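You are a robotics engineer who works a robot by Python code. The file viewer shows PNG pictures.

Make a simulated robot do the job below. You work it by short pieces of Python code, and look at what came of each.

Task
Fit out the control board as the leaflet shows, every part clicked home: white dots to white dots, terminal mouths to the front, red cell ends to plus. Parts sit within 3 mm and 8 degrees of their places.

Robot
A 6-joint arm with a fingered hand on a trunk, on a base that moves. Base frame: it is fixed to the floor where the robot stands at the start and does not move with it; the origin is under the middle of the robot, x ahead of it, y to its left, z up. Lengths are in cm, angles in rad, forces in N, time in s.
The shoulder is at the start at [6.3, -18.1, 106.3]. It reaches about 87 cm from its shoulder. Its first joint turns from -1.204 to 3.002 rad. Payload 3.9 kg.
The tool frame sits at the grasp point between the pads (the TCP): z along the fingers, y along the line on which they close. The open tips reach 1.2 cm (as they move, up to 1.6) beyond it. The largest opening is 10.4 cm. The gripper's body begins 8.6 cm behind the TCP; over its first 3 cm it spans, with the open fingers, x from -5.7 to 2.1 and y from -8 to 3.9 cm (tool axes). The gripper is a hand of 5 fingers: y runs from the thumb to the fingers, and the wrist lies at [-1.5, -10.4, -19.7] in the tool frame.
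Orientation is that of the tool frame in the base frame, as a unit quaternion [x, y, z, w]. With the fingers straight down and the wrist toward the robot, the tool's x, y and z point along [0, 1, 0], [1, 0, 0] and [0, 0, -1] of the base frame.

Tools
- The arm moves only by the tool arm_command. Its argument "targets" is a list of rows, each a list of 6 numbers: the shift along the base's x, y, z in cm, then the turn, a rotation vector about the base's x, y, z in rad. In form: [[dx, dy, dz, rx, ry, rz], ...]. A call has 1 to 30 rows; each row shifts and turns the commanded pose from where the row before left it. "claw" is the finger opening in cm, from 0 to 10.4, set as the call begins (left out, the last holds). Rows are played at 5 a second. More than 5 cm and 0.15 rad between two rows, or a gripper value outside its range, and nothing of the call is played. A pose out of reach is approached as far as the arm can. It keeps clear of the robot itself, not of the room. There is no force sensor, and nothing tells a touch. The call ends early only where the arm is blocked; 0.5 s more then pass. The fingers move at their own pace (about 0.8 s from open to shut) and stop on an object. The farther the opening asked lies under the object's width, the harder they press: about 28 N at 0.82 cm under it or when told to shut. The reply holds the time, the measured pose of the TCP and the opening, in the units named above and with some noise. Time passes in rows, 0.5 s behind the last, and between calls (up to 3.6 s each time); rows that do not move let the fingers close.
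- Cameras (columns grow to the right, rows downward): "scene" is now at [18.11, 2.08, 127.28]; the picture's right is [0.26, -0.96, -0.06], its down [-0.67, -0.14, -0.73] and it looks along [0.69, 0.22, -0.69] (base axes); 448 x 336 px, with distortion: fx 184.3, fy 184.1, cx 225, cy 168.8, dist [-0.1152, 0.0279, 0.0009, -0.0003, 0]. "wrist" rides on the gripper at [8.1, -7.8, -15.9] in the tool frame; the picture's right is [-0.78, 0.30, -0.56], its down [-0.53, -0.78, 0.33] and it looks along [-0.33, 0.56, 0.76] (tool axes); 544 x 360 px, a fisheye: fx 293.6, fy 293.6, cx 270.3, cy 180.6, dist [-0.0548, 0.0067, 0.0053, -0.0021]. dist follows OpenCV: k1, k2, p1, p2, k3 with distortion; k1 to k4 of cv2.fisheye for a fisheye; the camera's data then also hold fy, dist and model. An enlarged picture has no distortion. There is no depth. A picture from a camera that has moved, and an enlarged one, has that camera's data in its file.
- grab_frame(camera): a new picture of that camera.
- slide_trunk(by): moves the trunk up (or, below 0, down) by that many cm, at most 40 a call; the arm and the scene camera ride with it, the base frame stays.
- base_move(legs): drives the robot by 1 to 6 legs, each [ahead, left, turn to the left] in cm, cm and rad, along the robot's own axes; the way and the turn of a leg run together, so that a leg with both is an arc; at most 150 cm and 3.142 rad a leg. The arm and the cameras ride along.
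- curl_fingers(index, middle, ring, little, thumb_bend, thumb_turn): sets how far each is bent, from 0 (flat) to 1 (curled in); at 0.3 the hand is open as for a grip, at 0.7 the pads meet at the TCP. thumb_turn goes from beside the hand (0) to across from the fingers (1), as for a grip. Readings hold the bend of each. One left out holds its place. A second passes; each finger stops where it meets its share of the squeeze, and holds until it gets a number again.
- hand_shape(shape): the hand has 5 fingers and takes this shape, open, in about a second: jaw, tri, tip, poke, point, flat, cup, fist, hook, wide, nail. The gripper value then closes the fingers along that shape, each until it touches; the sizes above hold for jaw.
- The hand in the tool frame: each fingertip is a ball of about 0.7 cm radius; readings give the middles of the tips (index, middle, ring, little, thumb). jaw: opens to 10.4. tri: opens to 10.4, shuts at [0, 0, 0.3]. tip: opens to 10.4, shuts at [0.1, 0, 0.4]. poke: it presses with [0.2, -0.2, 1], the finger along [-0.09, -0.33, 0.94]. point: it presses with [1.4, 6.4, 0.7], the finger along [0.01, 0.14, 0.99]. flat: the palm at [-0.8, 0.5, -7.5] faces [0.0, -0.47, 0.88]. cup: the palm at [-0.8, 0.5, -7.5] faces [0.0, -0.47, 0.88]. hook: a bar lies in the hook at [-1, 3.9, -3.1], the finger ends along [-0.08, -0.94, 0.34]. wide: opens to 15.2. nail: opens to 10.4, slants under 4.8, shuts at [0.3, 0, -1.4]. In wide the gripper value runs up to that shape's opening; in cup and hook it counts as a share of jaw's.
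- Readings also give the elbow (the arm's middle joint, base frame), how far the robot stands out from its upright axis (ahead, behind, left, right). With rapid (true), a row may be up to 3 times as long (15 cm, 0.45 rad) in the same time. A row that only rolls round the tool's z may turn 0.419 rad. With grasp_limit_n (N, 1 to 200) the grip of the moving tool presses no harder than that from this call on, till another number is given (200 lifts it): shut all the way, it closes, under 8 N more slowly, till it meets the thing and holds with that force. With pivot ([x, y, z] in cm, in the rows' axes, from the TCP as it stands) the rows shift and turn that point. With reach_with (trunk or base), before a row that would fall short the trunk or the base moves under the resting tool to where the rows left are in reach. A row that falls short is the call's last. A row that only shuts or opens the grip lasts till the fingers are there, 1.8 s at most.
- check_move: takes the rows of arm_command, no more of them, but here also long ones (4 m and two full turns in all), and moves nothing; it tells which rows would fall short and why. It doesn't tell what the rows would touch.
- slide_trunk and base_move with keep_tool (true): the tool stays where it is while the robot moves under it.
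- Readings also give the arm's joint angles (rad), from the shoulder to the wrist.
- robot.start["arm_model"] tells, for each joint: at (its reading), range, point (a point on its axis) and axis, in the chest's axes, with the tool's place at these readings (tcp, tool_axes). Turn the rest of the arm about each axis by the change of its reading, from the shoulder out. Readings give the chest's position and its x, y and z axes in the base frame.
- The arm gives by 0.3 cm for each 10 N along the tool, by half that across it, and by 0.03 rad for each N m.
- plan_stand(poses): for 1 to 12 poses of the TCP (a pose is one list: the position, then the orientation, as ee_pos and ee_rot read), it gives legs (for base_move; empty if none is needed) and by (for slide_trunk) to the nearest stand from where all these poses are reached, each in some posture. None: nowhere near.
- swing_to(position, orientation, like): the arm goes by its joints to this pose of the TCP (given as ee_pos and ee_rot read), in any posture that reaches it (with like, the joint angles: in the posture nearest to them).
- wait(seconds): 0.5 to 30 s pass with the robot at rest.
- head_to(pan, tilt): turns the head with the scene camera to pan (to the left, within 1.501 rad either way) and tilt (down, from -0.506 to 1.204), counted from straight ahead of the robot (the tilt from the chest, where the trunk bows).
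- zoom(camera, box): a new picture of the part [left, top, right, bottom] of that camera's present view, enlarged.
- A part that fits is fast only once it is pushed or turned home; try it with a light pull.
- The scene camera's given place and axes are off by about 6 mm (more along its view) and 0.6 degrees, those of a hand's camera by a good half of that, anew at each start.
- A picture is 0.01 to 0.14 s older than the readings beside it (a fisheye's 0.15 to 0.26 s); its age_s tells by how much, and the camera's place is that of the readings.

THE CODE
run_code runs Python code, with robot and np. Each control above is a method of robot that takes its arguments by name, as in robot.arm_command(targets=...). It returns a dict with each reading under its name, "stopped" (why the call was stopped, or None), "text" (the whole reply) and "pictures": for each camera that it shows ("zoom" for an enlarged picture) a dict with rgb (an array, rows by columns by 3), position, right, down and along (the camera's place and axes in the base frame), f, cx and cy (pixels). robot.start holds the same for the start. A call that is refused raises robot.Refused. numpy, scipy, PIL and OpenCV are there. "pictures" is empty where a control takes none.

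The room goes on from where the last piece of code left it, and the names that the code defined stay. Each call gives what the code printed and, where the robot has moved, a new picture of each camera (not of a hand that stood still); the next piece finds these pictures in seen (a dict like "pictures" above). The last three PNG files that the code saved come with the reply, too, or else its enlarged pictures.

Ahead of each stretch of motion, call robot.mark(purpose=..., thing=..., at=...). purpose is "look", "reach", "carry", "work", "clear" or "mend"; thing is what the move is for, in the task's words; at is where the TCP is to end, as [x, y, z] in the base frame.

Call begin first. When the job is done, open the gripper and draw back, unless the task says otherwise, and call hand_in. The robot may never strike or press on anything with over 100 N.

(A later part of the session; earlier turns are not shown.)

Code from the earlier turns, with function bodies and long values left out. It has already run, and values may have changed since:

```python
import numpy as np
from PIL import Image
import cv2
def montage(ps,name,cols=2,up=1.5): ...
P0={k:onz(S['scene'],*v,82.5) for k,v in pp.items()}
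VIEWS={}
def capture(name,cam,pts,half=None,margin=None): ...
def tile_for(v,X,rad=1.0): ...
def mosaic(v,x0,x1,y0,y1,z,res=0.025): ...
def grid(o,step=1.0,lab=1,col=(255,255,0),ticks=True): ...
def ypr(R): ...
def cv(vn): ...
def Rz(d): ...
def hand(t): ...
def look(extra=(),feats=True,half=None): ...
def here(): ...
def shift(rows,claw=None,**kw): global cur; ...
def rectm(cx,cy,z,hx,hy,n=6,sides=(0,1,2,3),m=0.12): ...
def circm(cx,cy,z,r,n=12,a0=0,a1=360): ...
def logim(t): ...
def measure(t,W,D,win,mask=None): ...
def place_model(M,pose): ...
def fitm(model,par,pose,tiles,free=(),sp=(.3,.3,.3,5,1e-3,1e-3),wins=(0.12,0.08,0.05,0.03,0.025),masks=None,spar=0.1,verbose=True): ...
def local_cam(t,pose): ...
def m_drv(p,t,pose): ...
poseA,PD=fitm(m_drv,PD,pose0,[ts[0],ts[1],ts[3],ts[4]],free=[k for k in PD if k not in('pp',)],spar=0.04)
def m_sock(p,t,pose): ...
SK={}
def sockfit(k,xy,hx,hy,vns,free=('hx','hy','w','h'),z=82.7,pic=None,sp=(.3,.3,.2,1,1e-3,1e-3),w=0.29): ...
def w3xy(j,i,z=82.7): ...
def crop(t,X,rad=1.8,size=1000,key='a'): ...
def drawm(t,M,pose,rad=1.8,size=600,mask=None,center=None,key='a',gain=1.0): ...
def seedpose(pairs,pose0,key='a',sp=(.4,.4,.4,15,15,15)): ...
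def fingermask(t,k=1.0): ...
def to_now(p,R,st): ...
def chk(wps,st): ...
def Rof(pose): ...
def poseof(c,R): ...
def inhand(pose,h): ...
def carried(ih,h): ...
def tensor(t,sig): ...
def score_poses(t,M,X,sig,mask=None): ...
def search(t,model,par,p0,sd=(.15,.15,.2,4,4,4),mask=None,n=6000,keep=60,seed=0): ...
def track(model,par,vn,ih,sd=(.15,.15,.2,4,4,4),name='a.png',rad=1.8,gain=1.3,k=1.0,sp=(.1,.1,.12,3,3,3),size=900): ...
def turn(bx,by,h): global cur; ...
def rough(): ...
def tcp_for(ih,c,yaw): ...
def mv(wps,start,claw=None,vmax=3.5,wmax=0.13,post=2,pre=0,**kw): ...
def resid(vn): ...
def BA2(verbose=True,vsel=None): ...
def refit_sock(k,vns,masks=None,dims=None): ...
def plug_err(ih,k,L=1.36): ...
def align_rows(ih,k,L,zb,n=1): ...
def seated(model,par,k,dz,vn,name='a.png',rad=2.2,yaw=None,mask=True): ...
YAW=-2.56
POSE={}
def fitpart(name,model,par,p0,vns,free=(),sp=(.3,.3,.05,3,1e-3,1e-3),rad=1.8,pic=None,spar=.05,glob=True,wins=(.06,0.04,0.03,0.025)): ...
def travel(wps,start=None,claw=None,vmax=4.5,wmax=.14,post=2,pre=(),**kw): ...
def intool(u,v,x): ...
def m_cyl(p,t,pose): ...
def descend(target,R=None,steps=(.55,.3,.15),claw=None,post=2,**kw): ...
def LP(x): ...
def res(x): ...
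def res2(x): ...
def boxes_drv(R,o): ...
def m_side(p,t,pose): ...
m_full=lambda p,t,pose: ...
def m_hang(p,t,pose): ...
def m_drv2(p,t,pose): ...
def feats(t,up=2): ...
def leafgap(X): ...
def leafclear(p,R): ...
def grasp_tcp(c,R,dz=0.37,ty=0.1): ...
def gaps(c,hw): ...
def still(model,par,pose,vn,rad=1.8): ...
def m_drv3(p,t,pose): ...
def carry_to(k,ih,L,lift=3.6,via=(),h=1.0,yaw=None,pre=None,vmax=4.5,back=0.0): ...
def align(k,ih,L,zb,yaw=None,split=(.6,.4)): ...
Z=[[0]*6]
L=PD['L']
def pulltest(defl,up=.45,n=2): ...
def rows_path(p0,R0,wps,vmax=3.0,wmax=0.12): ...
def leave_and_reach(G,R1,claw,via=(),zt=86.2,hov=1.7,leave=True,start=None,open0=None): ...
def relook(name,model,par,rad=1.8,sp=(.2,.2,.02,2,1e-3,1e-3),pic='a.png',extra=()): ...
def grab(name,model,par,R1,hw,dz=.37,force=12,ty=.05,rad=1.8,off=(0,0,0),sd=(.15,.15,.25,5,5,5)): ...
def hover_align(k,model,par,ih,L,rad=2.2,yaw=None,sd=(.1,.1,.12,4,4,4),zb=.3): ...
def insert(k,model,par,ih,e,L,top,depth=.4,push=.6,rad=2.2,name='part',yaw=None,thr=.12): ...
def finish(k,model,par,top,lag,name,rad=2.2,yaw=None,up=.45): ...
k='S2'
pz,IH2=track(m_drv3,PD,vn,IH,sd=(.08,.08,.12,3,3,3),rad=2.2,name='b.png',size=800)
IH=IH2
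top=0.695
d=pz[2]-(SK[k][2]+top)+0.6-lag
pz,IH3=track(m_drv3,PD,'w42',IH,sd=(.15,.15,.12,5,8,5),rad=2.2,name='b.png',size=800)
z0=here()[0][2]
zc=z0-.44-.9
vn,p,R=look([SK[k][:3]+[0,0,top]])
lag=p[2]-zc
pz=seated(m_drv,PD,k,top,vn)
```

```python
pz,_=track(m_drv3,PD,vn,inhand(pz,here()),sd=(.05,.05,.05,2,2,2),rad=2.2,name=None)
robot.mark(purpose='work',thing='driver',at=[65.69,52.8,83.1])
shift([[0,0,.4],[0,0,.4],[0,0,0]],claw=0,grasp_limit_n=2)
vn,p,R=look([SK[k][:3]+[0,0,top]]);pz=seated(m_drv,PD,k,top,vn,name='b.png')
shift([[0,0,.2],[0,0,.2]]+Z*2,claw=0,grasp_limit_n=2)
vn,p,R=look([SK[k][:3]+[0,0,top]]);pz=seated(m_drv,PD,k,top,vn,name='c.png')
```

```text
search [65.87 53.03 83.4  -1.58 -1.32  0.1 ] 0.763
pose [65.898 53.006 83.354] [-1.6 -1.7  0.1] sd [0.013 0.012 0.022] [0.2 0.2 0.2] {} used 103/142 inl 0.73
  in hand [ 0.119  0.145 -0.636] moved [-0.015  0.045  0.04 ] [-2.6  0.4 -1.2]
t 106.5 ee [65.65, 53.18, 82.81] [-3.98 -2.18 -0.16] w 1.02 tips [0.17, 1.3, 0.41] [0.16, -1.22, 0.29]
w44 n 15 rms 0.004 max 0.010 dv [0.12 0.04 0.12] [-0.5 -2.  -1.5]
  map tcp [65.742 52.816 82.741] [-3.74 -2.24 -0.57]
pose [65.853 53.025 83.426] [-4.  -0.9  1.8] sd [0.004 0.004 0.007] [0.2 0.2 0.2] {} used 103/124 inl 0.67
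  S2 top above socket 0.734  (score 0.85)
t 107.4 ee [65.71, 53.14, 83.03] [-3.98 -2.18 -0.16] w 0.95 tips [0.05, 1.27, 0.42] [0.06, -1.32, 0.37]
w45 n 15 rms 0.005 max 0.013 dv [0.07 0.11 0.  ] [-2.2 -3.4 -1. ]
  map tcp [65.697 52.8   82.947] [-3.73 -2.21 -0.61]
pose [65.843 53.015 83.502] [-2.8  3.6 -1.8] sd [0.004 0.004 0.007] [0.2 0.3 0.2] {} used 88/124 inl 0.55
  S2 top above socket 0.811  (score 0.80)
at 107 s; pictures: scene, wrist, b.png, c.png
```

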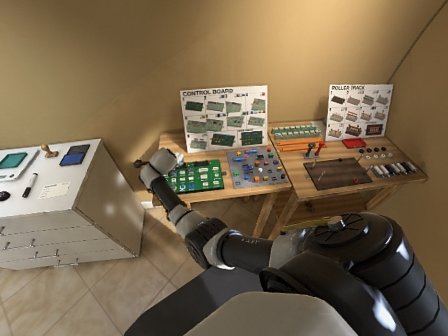

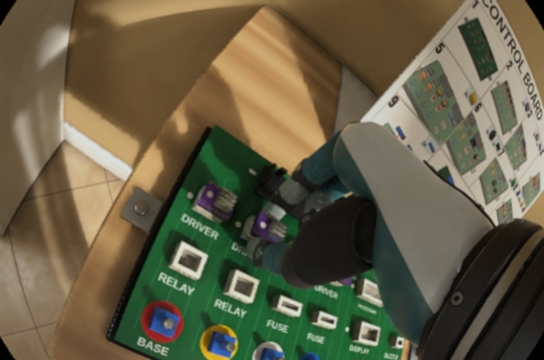

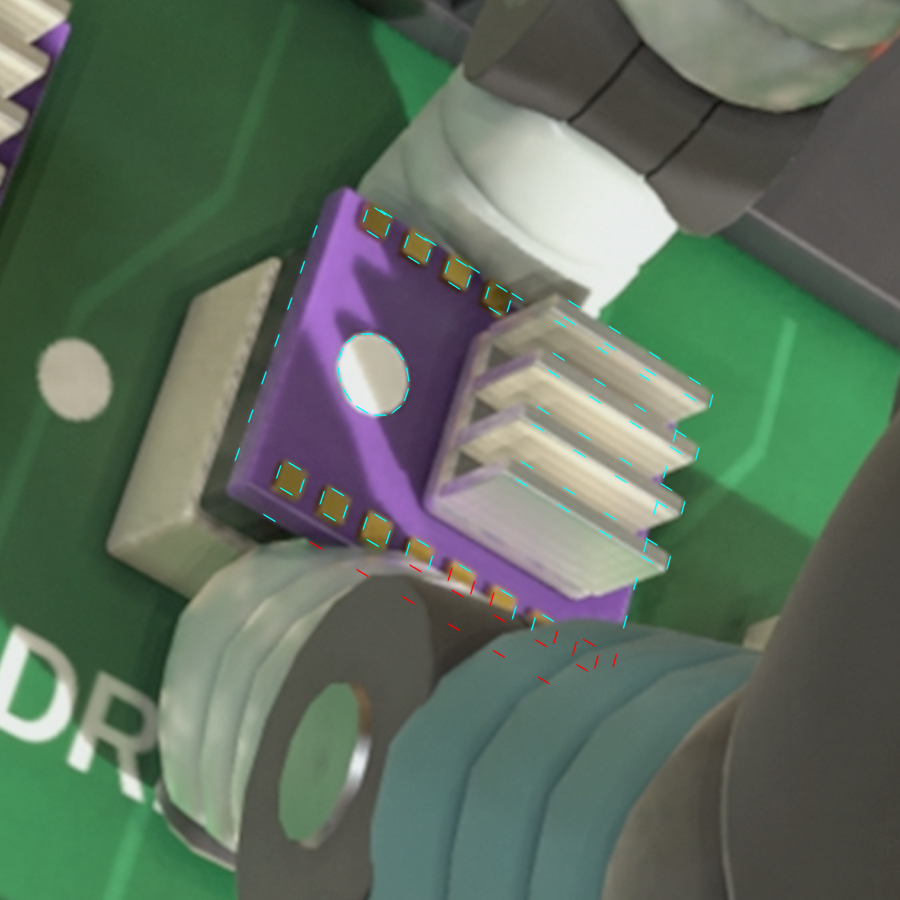

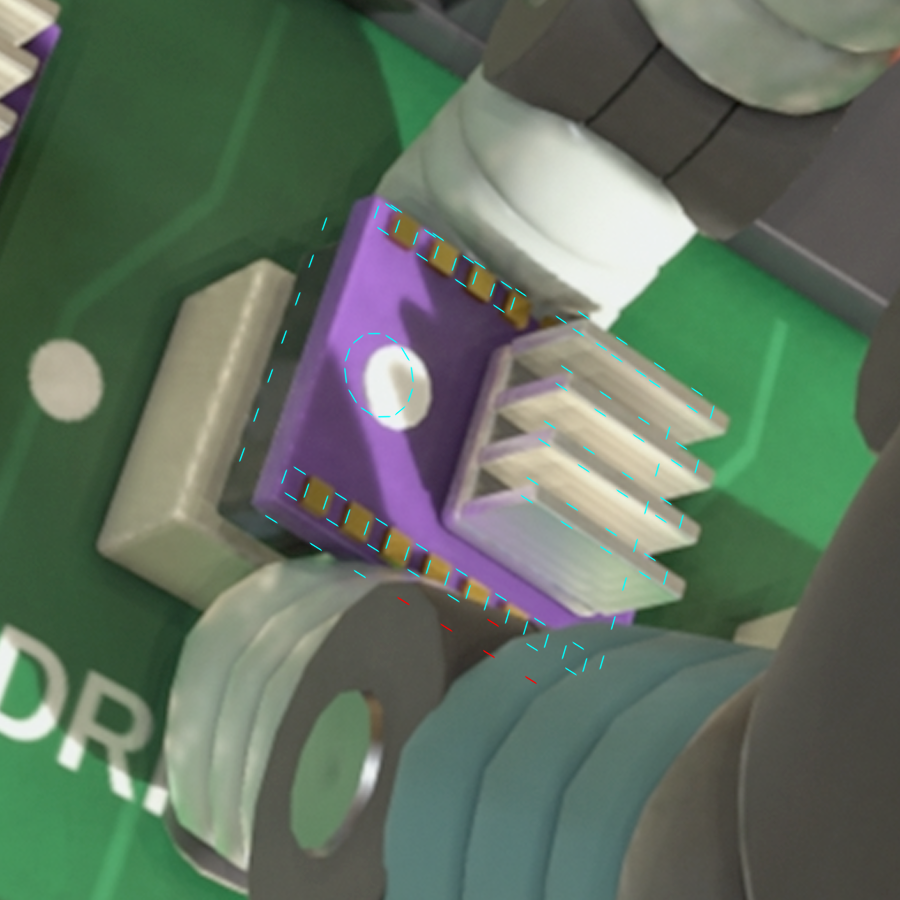

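```python
p,R=here();c=SK[k][:3]+Rz(YAW)@[0,-.15,top+.72]
T=c-R@[0.1,-0.03,0.8]
robot.mark(purpose='work',thing='driver',at=T.tolist())
shift([[0,0,-.1],[0,0,0],[0,0,1.0],[(T-p)[0],(T-p)[1],T[2]+.55-p[2]-.9]],claw=2.4,grasp_limit_n=20)
shift(Z*2,claw=0)
vn,p,R=look([SK[k][:3]+[0,0,top]]);print(T.round(2));pz=seated(m_drv,PD,k,top,vn,name='b.png')
```

```text
t 108.7 ee [65.61, 53.14, 85.66] [-3.98 -2.18 -0.16] w 2.47 tips [-0.01, 1.92, 0.4] [0.02, -1.97, 0.34]
t 110.6 ee [65.62, 53.16, 85.69] [-3.98 -2.18 -0.16] w 0.0 tips [0.2, 0.59, 0.35] [-0.12, -0.31, 0.23]
w46 n 17 rms 0.005 max 0.019 dv [ 0.   -0.01  0.02] [ 1.4 -0.6  0.2]
  map tcp [65.758 52.813 85.553] [-3.73 -2.32 -0.62]
[65.82 52.77 84.91]
pose [65.83  53.005 83.355] [-2.6 -0.1 -0.6] sd [0.004 0.004 0.008] [0.2 0.3 0.3] {} used 86/124 inl 0.92
  S2 top above socket 0.663  (score 0.86)
at 111 s; pictures: scene, wrist, b.png
```

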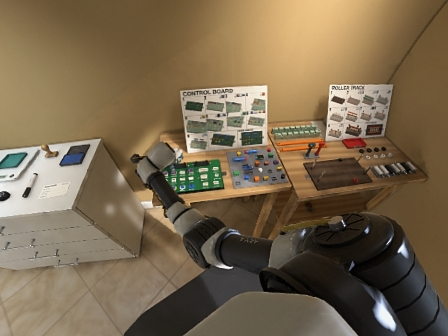

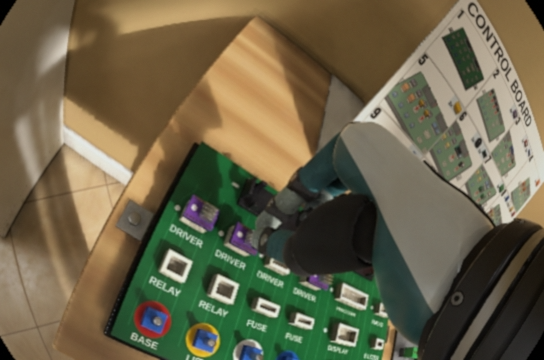

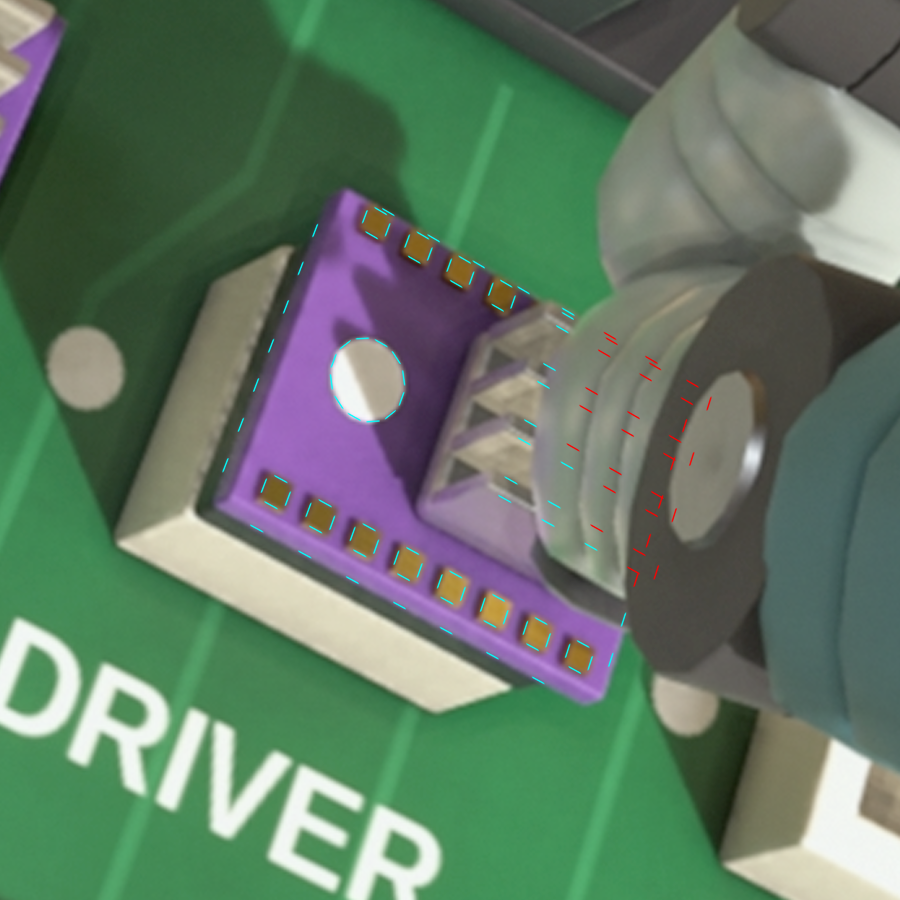

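```python
capture(vn,'wrist',[SK['S1'][:3]+[0,0,.7]],margin=2.2)
pz=seated(m_drv,PD,'S1',top,vn,name='c.png')
for v in ('w41','w43','w44'): 
    try: seated(m_drv,PD,'S1',top,v,name=None)
    except Exception as e: print(v,e)
p,R=here();d=T-p;zc=p[2]+d[2]-0.7
shift([[d[0],d[1],d[2]*.8],[0,0,d[2]*.2-.2],[0,0,-.25],[0,0,-.25]]+Z*2)
vn,p,R=look([SK[k][:3]+[0,0,top]]);lag=p[2]-zc;print('lag',lag);pz=seated(m_drv,PD,k,top,vn)
```

```text
pose [66.018 56.817 83.385] [-3.2 -2.  -0.3] sd [0.004 0.003 0.01 ] [0.2 0.4 0.3] {} used 121/124 inl 0.82
  S1 top above socket 0.708  (score 1.09)
pose [66.019 56.816 83.388] [-3.1 -1.2 -0.4] sd [0.004 0.003 0.008] [0.2 0.3 0.2] {} used 124/124 inl 0.88
  S1 top above socket 0.712  (score 1.08)
pose [66.021 56.819 83.392] [-3.  -1.  -0.4] sd [0.004 0.003 0.008] [0.2 0.3 0.2] {} used 123/124 inl 0.87
  S1 top above socket 0.716  (score 1.08)
pose [66.019 56.818 83.393] [-3.  -1.2 -0.4] sd [0.004 0.003 0.008] [0.2 0.3 0.2] {} used 123/124 inl 0.86
  S1 top above socket 0.716  (score 1.07)
t 111.9 ee [65.81, 53.19, 84.88] [-3.97 -2.6   0.07] w 0.0 tips [0.13, 0.58, 0.4] [-0.22, -0.2, 0.2]
w47 n 18 rms 0.005 max 0.015 dv [ 0.06  0.29 -0.01] [-0.1 -1.9 -0.6]
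  map tcp [65.887 52.806 84.822] [-3.77 -2.7  -0.43]
lag 0.6138230465393661
pose [65.848 53.021 83.366] [-2.7 -0.2 -0.8] sd [0.004 0.004 0.008] [0.2 0.3 0.3] {} used 84/124 inl 0.88
  S2 top above socket 0.674  (score 0.84)
at 112 s; pictures: scene, wrist, c.png, a.png
```

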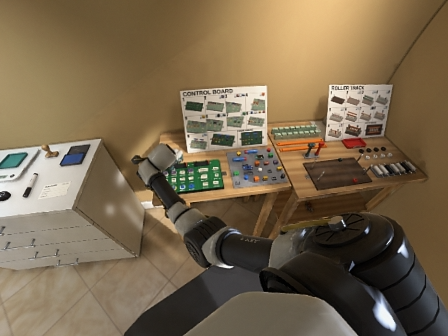

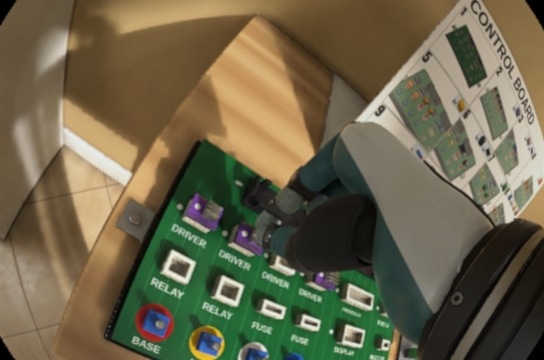

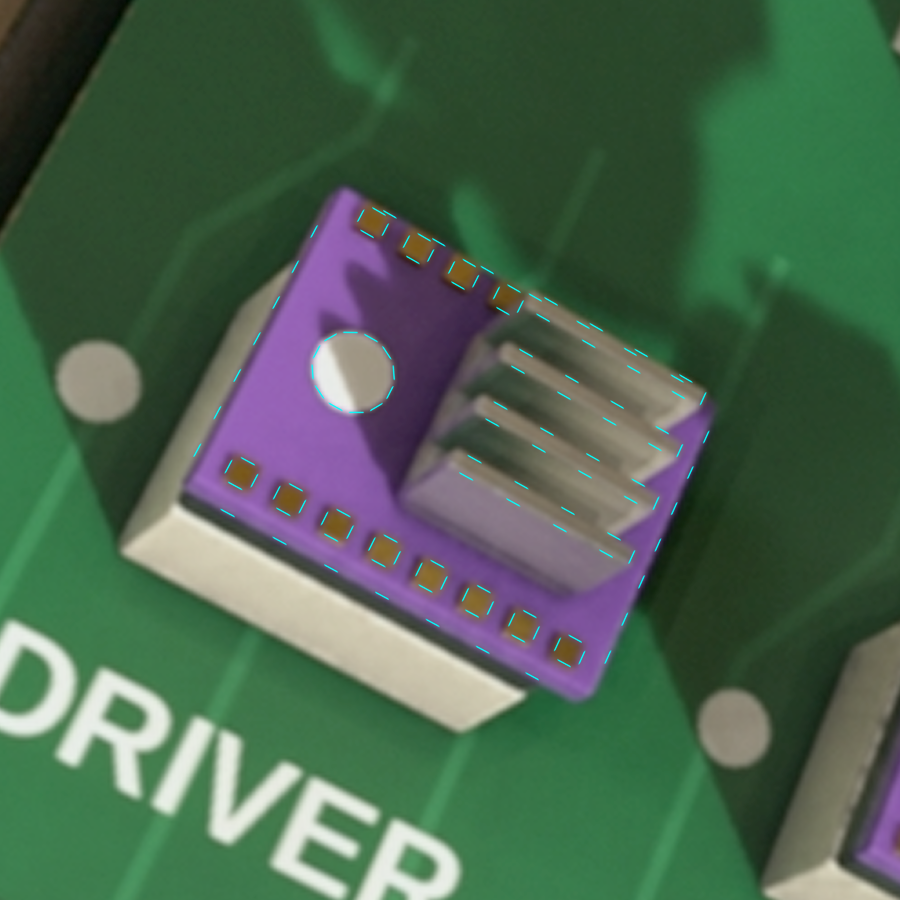

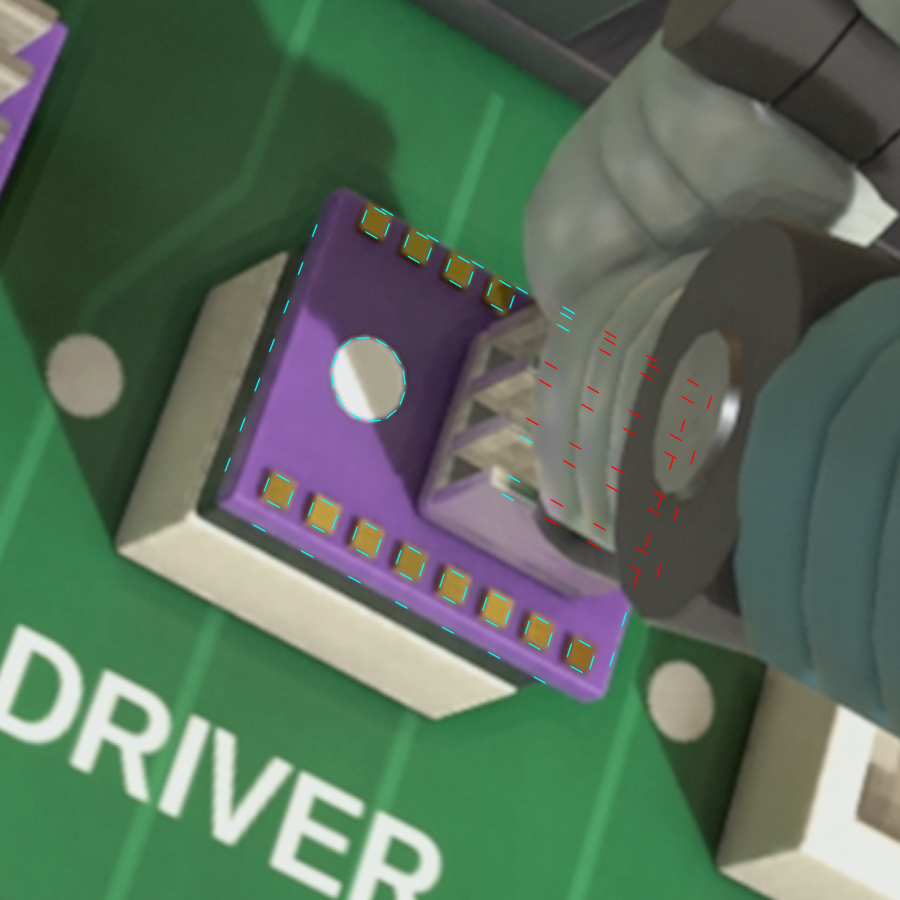

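```python
shift([[0,0,-.2],[0,0,0],[0,0,.5],[0,0,.55]]);zc+=0.85
robot.mark(purpose='work',thing='driver',at=[65.8,52.65,84.3])
shift([[0,0,0],[-.03,-.12,0],[0,0,84.3-zc],[0,0,0]],claw=1.9)
shift(Z,claw=0,grasp_limit_n=3)
vn,p,R=look([SK[k][:3]+[0,0,top]]);pz=seated(m_drv,PD,k,top,vn,name='b.png')
shift([[0,0,.2],[0,0,.2]]+Z*2)
vn,p,R=look([SK[k][:3]+[0,0,top]]);pz=seated(m_drv,PD,k,top,vn,name='c.png')
```

```text
t 113.2 ee [65.79, 53.1, 85.06] [-3.98 -2.1  -0.24] w 0.0 tips [0.07, 0.75, 0.38] [-0.16, -0.27, 0.27]
t 115.0 ee [65.81, 53.14, 84.39] [-3.98 -2.26 -0.24] w 2.04 tips [0.14, 1.58, 0.4] [-0.02, -1.83, 0.34]
t 116.3 ee [65.86, 53.02, 84.42] [-3.98 -2.26 -0.24] w 0.38 tips [0.1, 0.9, 0.51] [0.0, -1.18, 0.34]
w48 n 17 rms 0.006 max 0.015 dv [ 0.   -0.01  0.14] [-1.  -1.4 -0.8]
  map tcp [65.935 52.646 84.244] [-3.75 -2.23 -0.63]
pose [65.853 53.027 83.371] [-2.9 -0.9  0.6] sd [0.004 0.004 0.008] [0.2 0.3 0.2] {} used 75/124 inl 0.77
  S2 top above socket 0.679  (score 0.69)
t 117.6 ee [65.75, 53.02, 84.85] [-3.98 -2.26 -0.24] w 0.0 tips [0.14, 0.38, 0.38] [-0.03, -0.92, 0.28]
w49 n 19 rms 0.004 max 0.011 dv [0.12 0.03 0.07] [-0.7 -1.1 -1.8]
  map tcp [65.831 52.687 84.664] [-3.75 -2.22 -0.61]
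pose [65.85  53.024 83.381] [-2.7 -0.9 -0.7] sd [0.004 0.004 0.008] [0.2 0.5 0.3] {} used 70/124 inl 0.81
  S2 top above socket 0.689  (score 0.66)
at 118 s; pictures: scene, wrist, b.png, c.png
```

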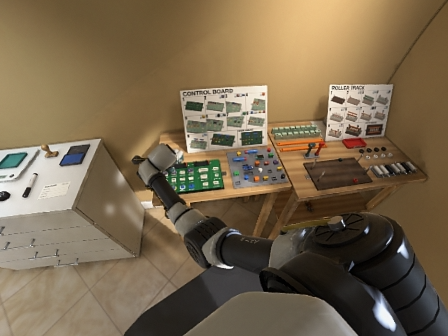

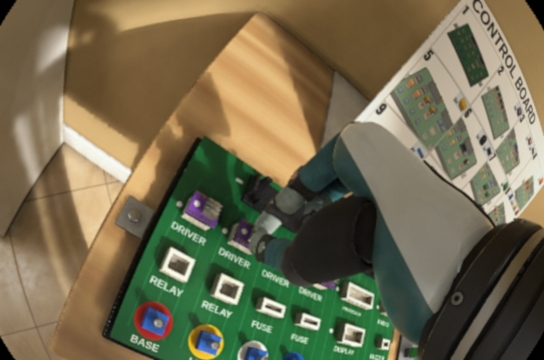

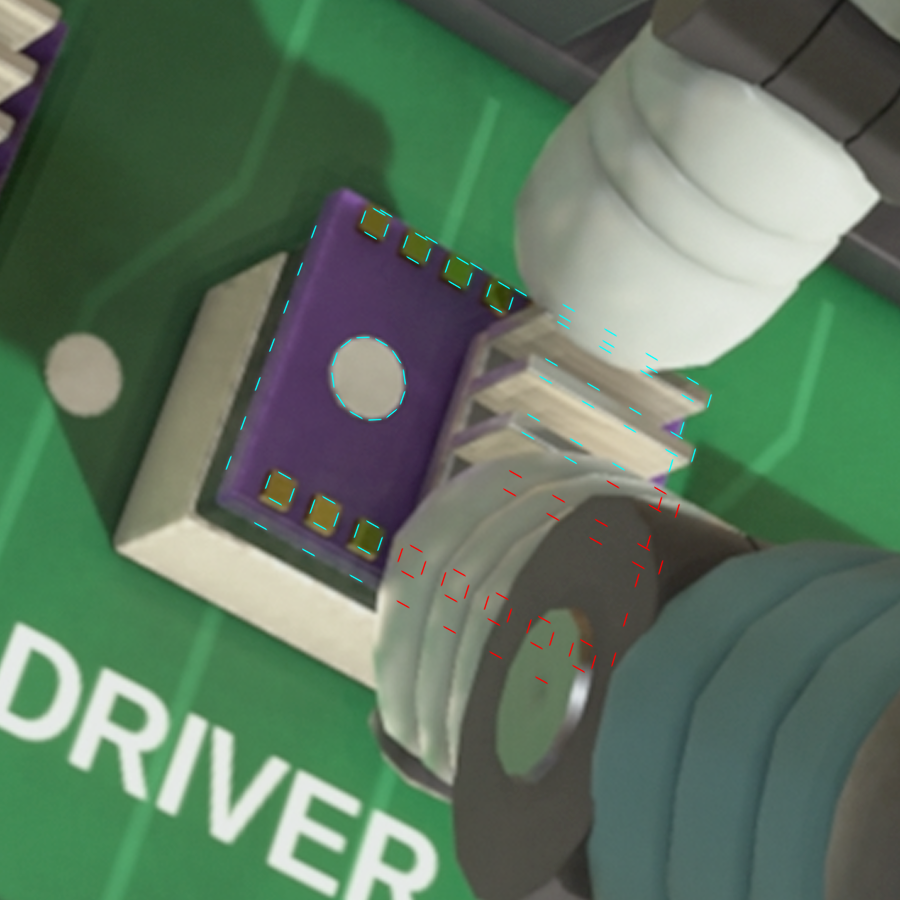

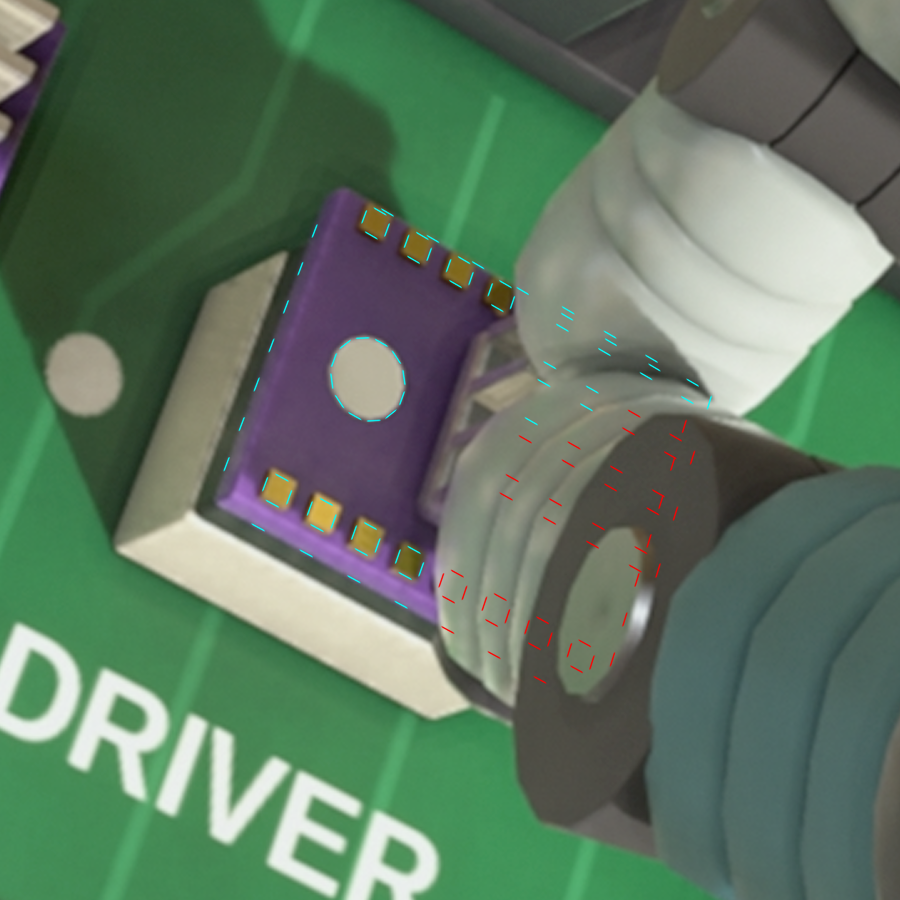

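```python
p,R=here();G=np.array([65.78,52.93,82.95]);d=G-p
robot.mark(purpose='work',thing='driver',at=G.tolist())
shift([[0,0,0],[d[0],d[1],0],[0,0,d[2]*.6],[0,0,d[2]*.4]],claw=2.6)
shift(Z,claw=0,grasp_limit_n=2)
vn,p,R=look([SK[k][:3]+[0,0,top]]);pz=seated(m_drv,PD,k,top,vn,name='b.png')
shift([[0,0,.2],[0,0,.2]]+Z*2)
vn,p,R=look([SK[k][:3]+[0,0,top]]);pz=seated(m_drv,PD,k,top,vn,name='c.png')
```

```text
t 119.2 ee [65.75, 53.37, 82.9] [-3.98 -2.1  -0.24] w 2.64 tips [0.05, 2.04, 0.4] [0.03, -2.16, 0.34]
t 120.5 ee [65.74, 53.37, 82.87] [-3.98 -2.1  -0.24] w 1.37 tips [0.0, 1.39, 0.31] [-0.03, -1.39, 0.36]
w50 n 15 rms 0.005 max 0.010 dv [0.02 0.02 0.11] [-1.6 -3.  -1.5]
  map tcp [65.796 52.913 82.851] [-3.76 -2.18 -0.64]
pose [65.856 53.027 83.377] [-2.5 -1.1 -0.2] sd [0.004 0.004 0.006] [0.2 0.2 0.2] {} used 111/124 inl 0.76
  S2 top above socket 0.685  (score 0.94)
t 121.5 ee [65.76, 53.2, 83.41] [-3.98 -2.1  -0.24] w 1.35 tips [0.0, 1.39, 0.31] [0.04, -1.51, 0.33]
w51 n 15 rms 0.006 max 0.012 dv [0.09 0.07 0.06] [-0.7 -2.8 -1.8]
  map tcp [65.77  52.893 83.179] [-3.72 -2.18 -0.58]
pose [65.853 53.026 83.389] [-2.6 -1.2 -0. ] sd [0.004 0.004 0.007] [0.2 0.2 0.2] {} used 99/124 inl 0.80
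  S2 top above socket 0.697  (score 0.79)
at 122 s; pictures: scene, wrist, b.png, c.png
```

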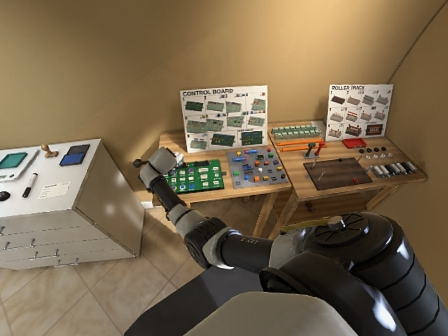

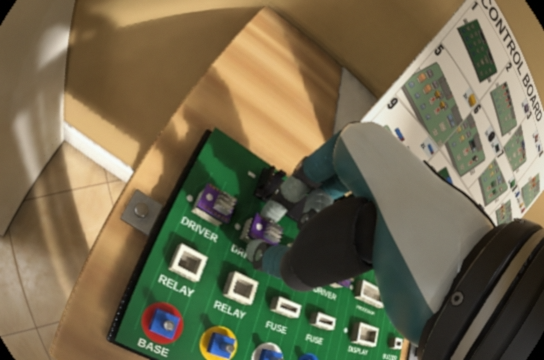

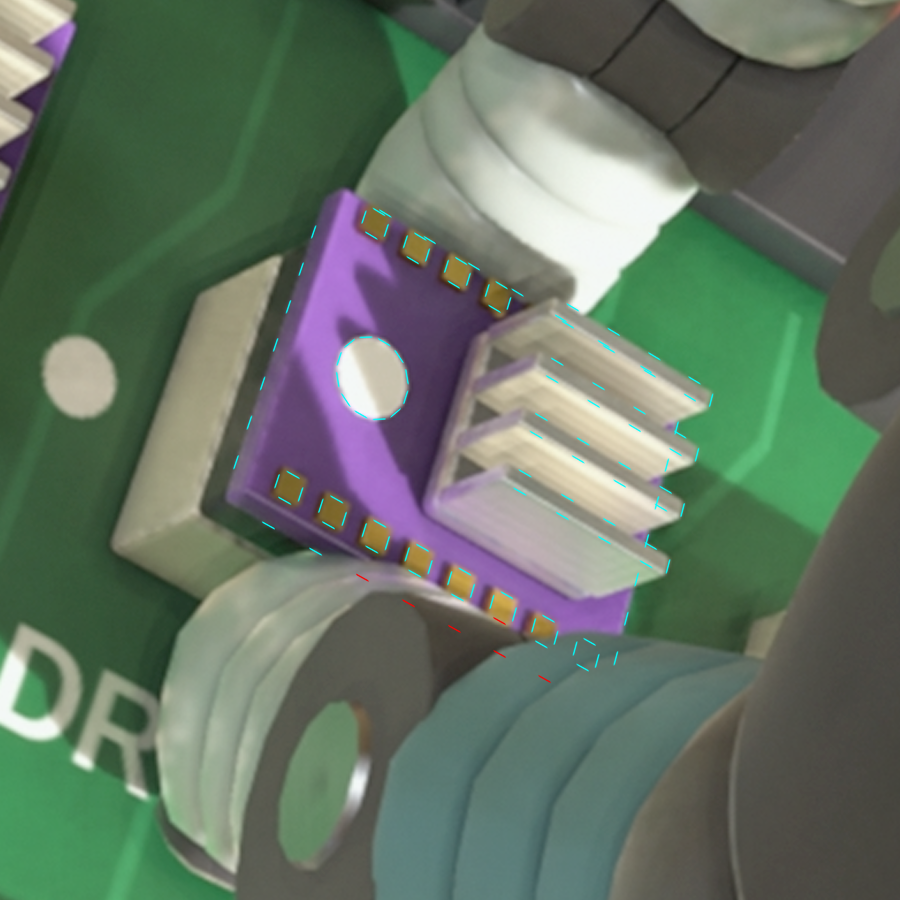

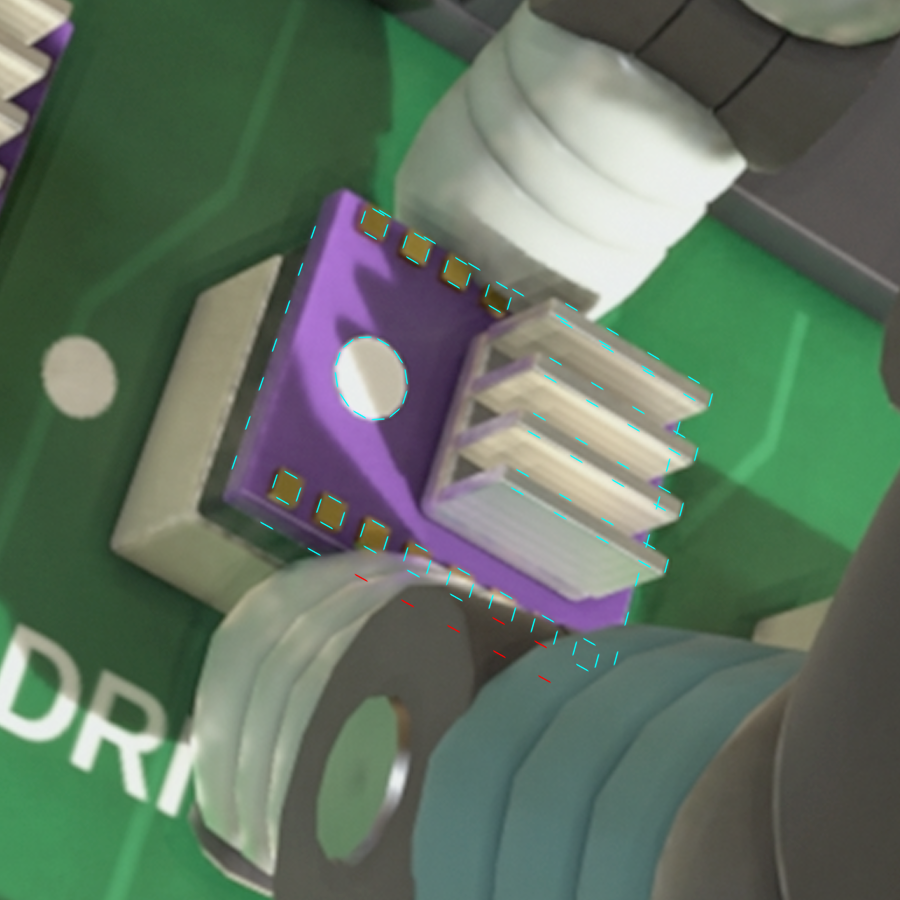

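```python
for v in VIEWS:
    if v[0]=='w' and VIEWS[v]['tiles']:
        p_,R_=hand(cv(v)['full'])
        if p_[1]<40: print(v,p_.round(1),ypr(R_).round(0),len(VIEWS[v]['tiles']))
print({k:np.round(v,2) for k,v in POSE.items()});print(P0)
Image.fromarray(grid(mosaic(cv('w33'),52,76,1,29,82.3,0.025))).save('a.png')
Image.fromarray(grid(mosaic(cv('w16'),52,76,1,29,82.3,0.025))).save('b.png')
Image.fromarray(grid(mosaic(cv('w1'),52,76,1,29,82.3,0.025))).save('c.png')
```

```text
w1 [55.   6.9 98.9] [-6. -0. -0.] 17
w2 [55.5 17.8 98.9] [-2. -0. -0.] 17
w0b [ 37.7 -23.  115.2] [ 1. -4.  0.] 1
w3 [56.1 25.7 88.6] [-2. -0. -0.] 19
w4 [56.  25.5 82.5] [-3.  0. -0.] 13
w5 [56.  25.7 82.7] [-3. -0. -0.] 12
w6 [56.  25.8 82.3] [-3. -0. -0.] 13
w7 [56.  25.7 82. ] [-3. -0. -0.] 13
w8 [55.9 25.8 85.8] [-3. -0. -0.] 14
w16 [55.1  9.1 83.9] [-93.  -0.  -0.] 15
w17 [55.3  9.2 82.1] [-92.  -0.  -0.] 8
w18 [55.3  9.4 83.7] [-93.   0.  -0.] 9
w19 [62.6 27.8 84.5] [-3.  0.  0.] 14
w20 [62.6 27.8 84.5] [-3.  0.  0.] 14
w21 [62.6 27.8 84.5] [-3.  0.  0.] 14
w22 [62.6 27.8 84.5] [-3.  0.  0.] 14
w23 [76.8 31.6 84.5] [ 58. -17. -10.] 6
w24 [76.5 31.4 82.7] [ 58. -17. -11.] 6
w25 [76.5 31.6 81.5] [ 58. -17. -11.] 6
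w26 [76.5 31.6 81.5] [ 58. -17. -11.] 6
w33 [59.7  9.6 84. ] [-2. -0. -0.] 18
w34 [59.7  9.3 82. ] [-3. -0. -0.] 6
w35 [59.7  9.3 82. ] [-3. -0. -0.] 6
{'drvB': array([76.56, 31.57, 81.74, 59.38,  0.11, -0.09]), 'drvC': array([59.78,  9.45, 82.35, -2.54,  0.  ,  0.  ]), 'drvD': array([64.09,  4.87, 82.32, -2.67, -0.  ,  0.  ]), 'buzzer': array([55.09,  4.9 , 82.88, -2.56,  0.  , -0.  ])}
{'drvA': array([55.46935397, 25.46273051, 82.5       ]), 'kblue': array([56.39589433, 21.12684633, 82.5       ]), 'relay1': array([55.32227437, 17.64531221, 82.5       ]), 'fuse1': array([54.90236364, 13.502883  , 82.5       ]), 'drvB': array([54.95620372,  9.29306308, 82.5       ]), 'buzzer': array([54.60635827,  5.13075968, 82.5       ]), 'term1': array([59.91646108, 25.33807916, 82.5       ]), 'proc': array([62.17799441, 19.3630216 , 82.5       ]), 'kwhite': array([59.77679246, 14.04306951, 82.5       ]), 'drvC': array([59.24510792,  9.81896699, 82.5       ]), 'fuse2': array([59.29924426,  5.17870552, 82.5       ]), 'relay2': array([64.16744338, 14.7547685 , 82.5       ]), 'radio': array([63.58599954,  9.96443683, 82.5       ]), 'drvD': array([63.51025063,  5.42782097, 82.5       ]), 'cell1': array([67.31559184, 21.30133996, 82.5       ]), 'disp': array([67.48511331, 11.80441422, 82.5       ]), 'term2': array([68.01926106,  6.40065768, 82.5       ]), 'kyel': array([71.05686419, 20.81320141, 82.5       ]), 'cell2': array([71.63942975, 14.58199464, 82.5       ]), 'kred': array([71.6445739 ,  5.40176651, 82.5       ])}
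at 122 s; pictures: a.png, b.png, c.png
```

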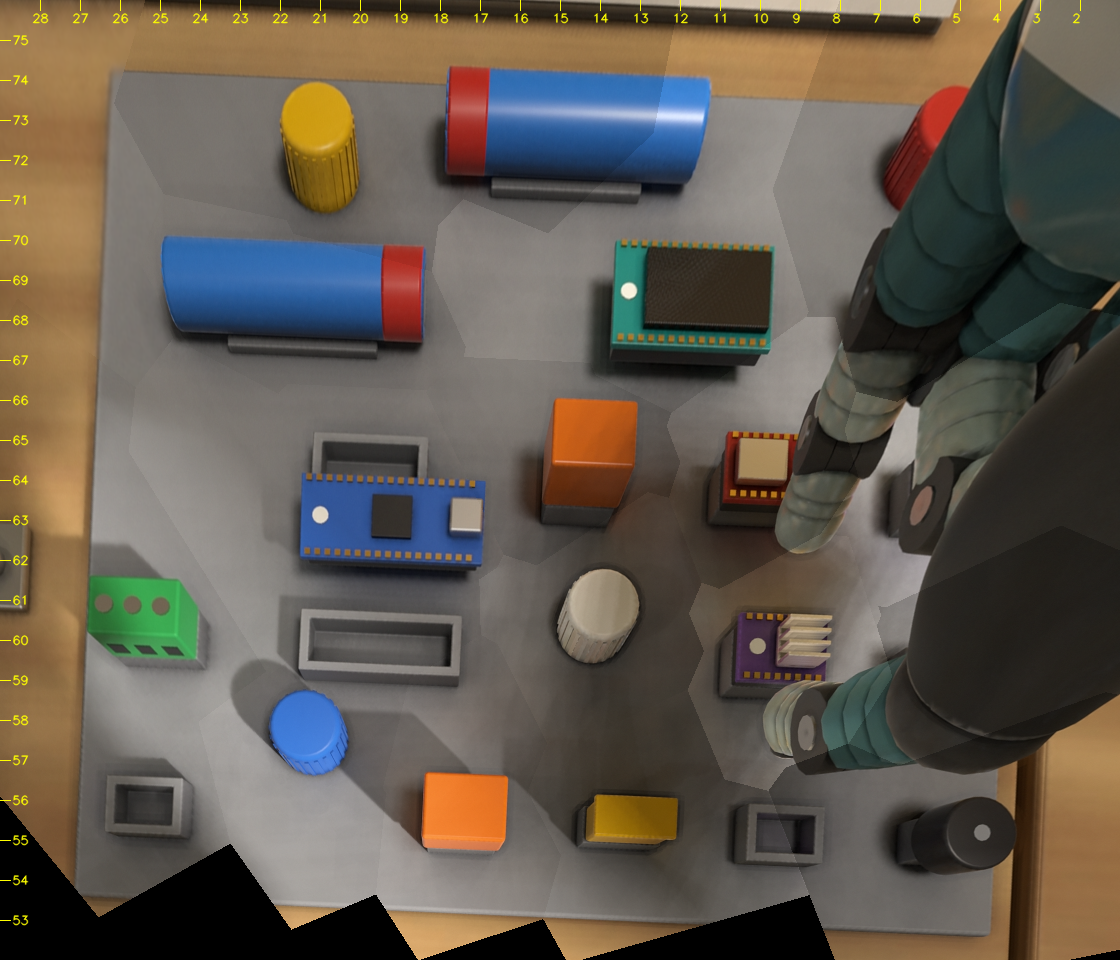

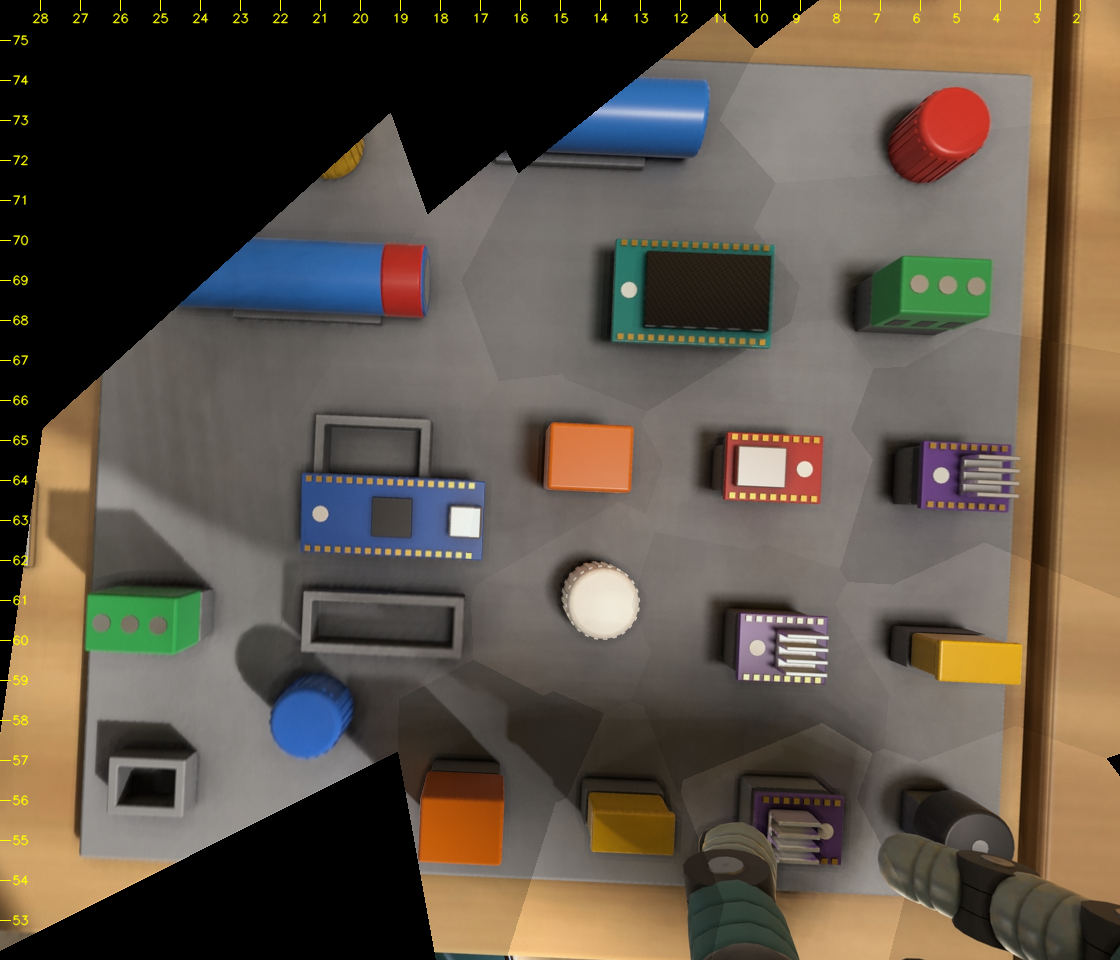

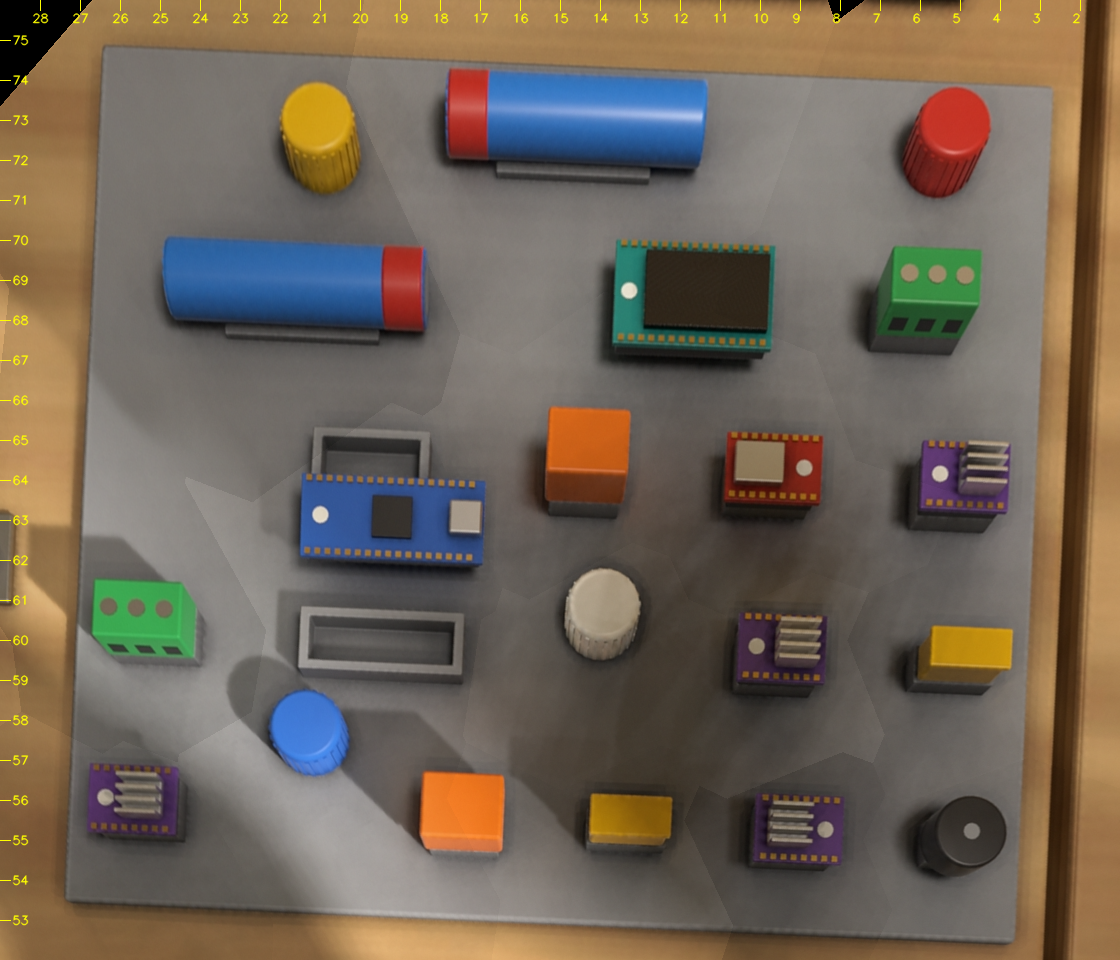

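```python
def crops(X,vns,rad=2.2,size=500,gain=1.3):
    o=[]
    for v in vns:
        t=tile_for(cv(v),X,rad)
        if t is None: continue
        im=drawm(t,None,np.r_[X,0,0,0],rad,size,gain=gain);cv2.putText(im,v,(5,20),0,.6,(255,255,0),1);o.append(im)
    return o
montage(crops([60.4,25.3,82.4],['w1','w2','w3','w16','w33','w19']),'a.png',3,1)
montage(crops([55.6,17.6,82.4],['w1','w2','w3','w16','w33','w4']),'b.png',3,1)
montage(crops([55.5,13.4,82.4],['w1','w2','w3','w16','w33','w17']),'c.png',3,1)
```

```text
at 122 s; pictures: a.png, b.png, c.png
```

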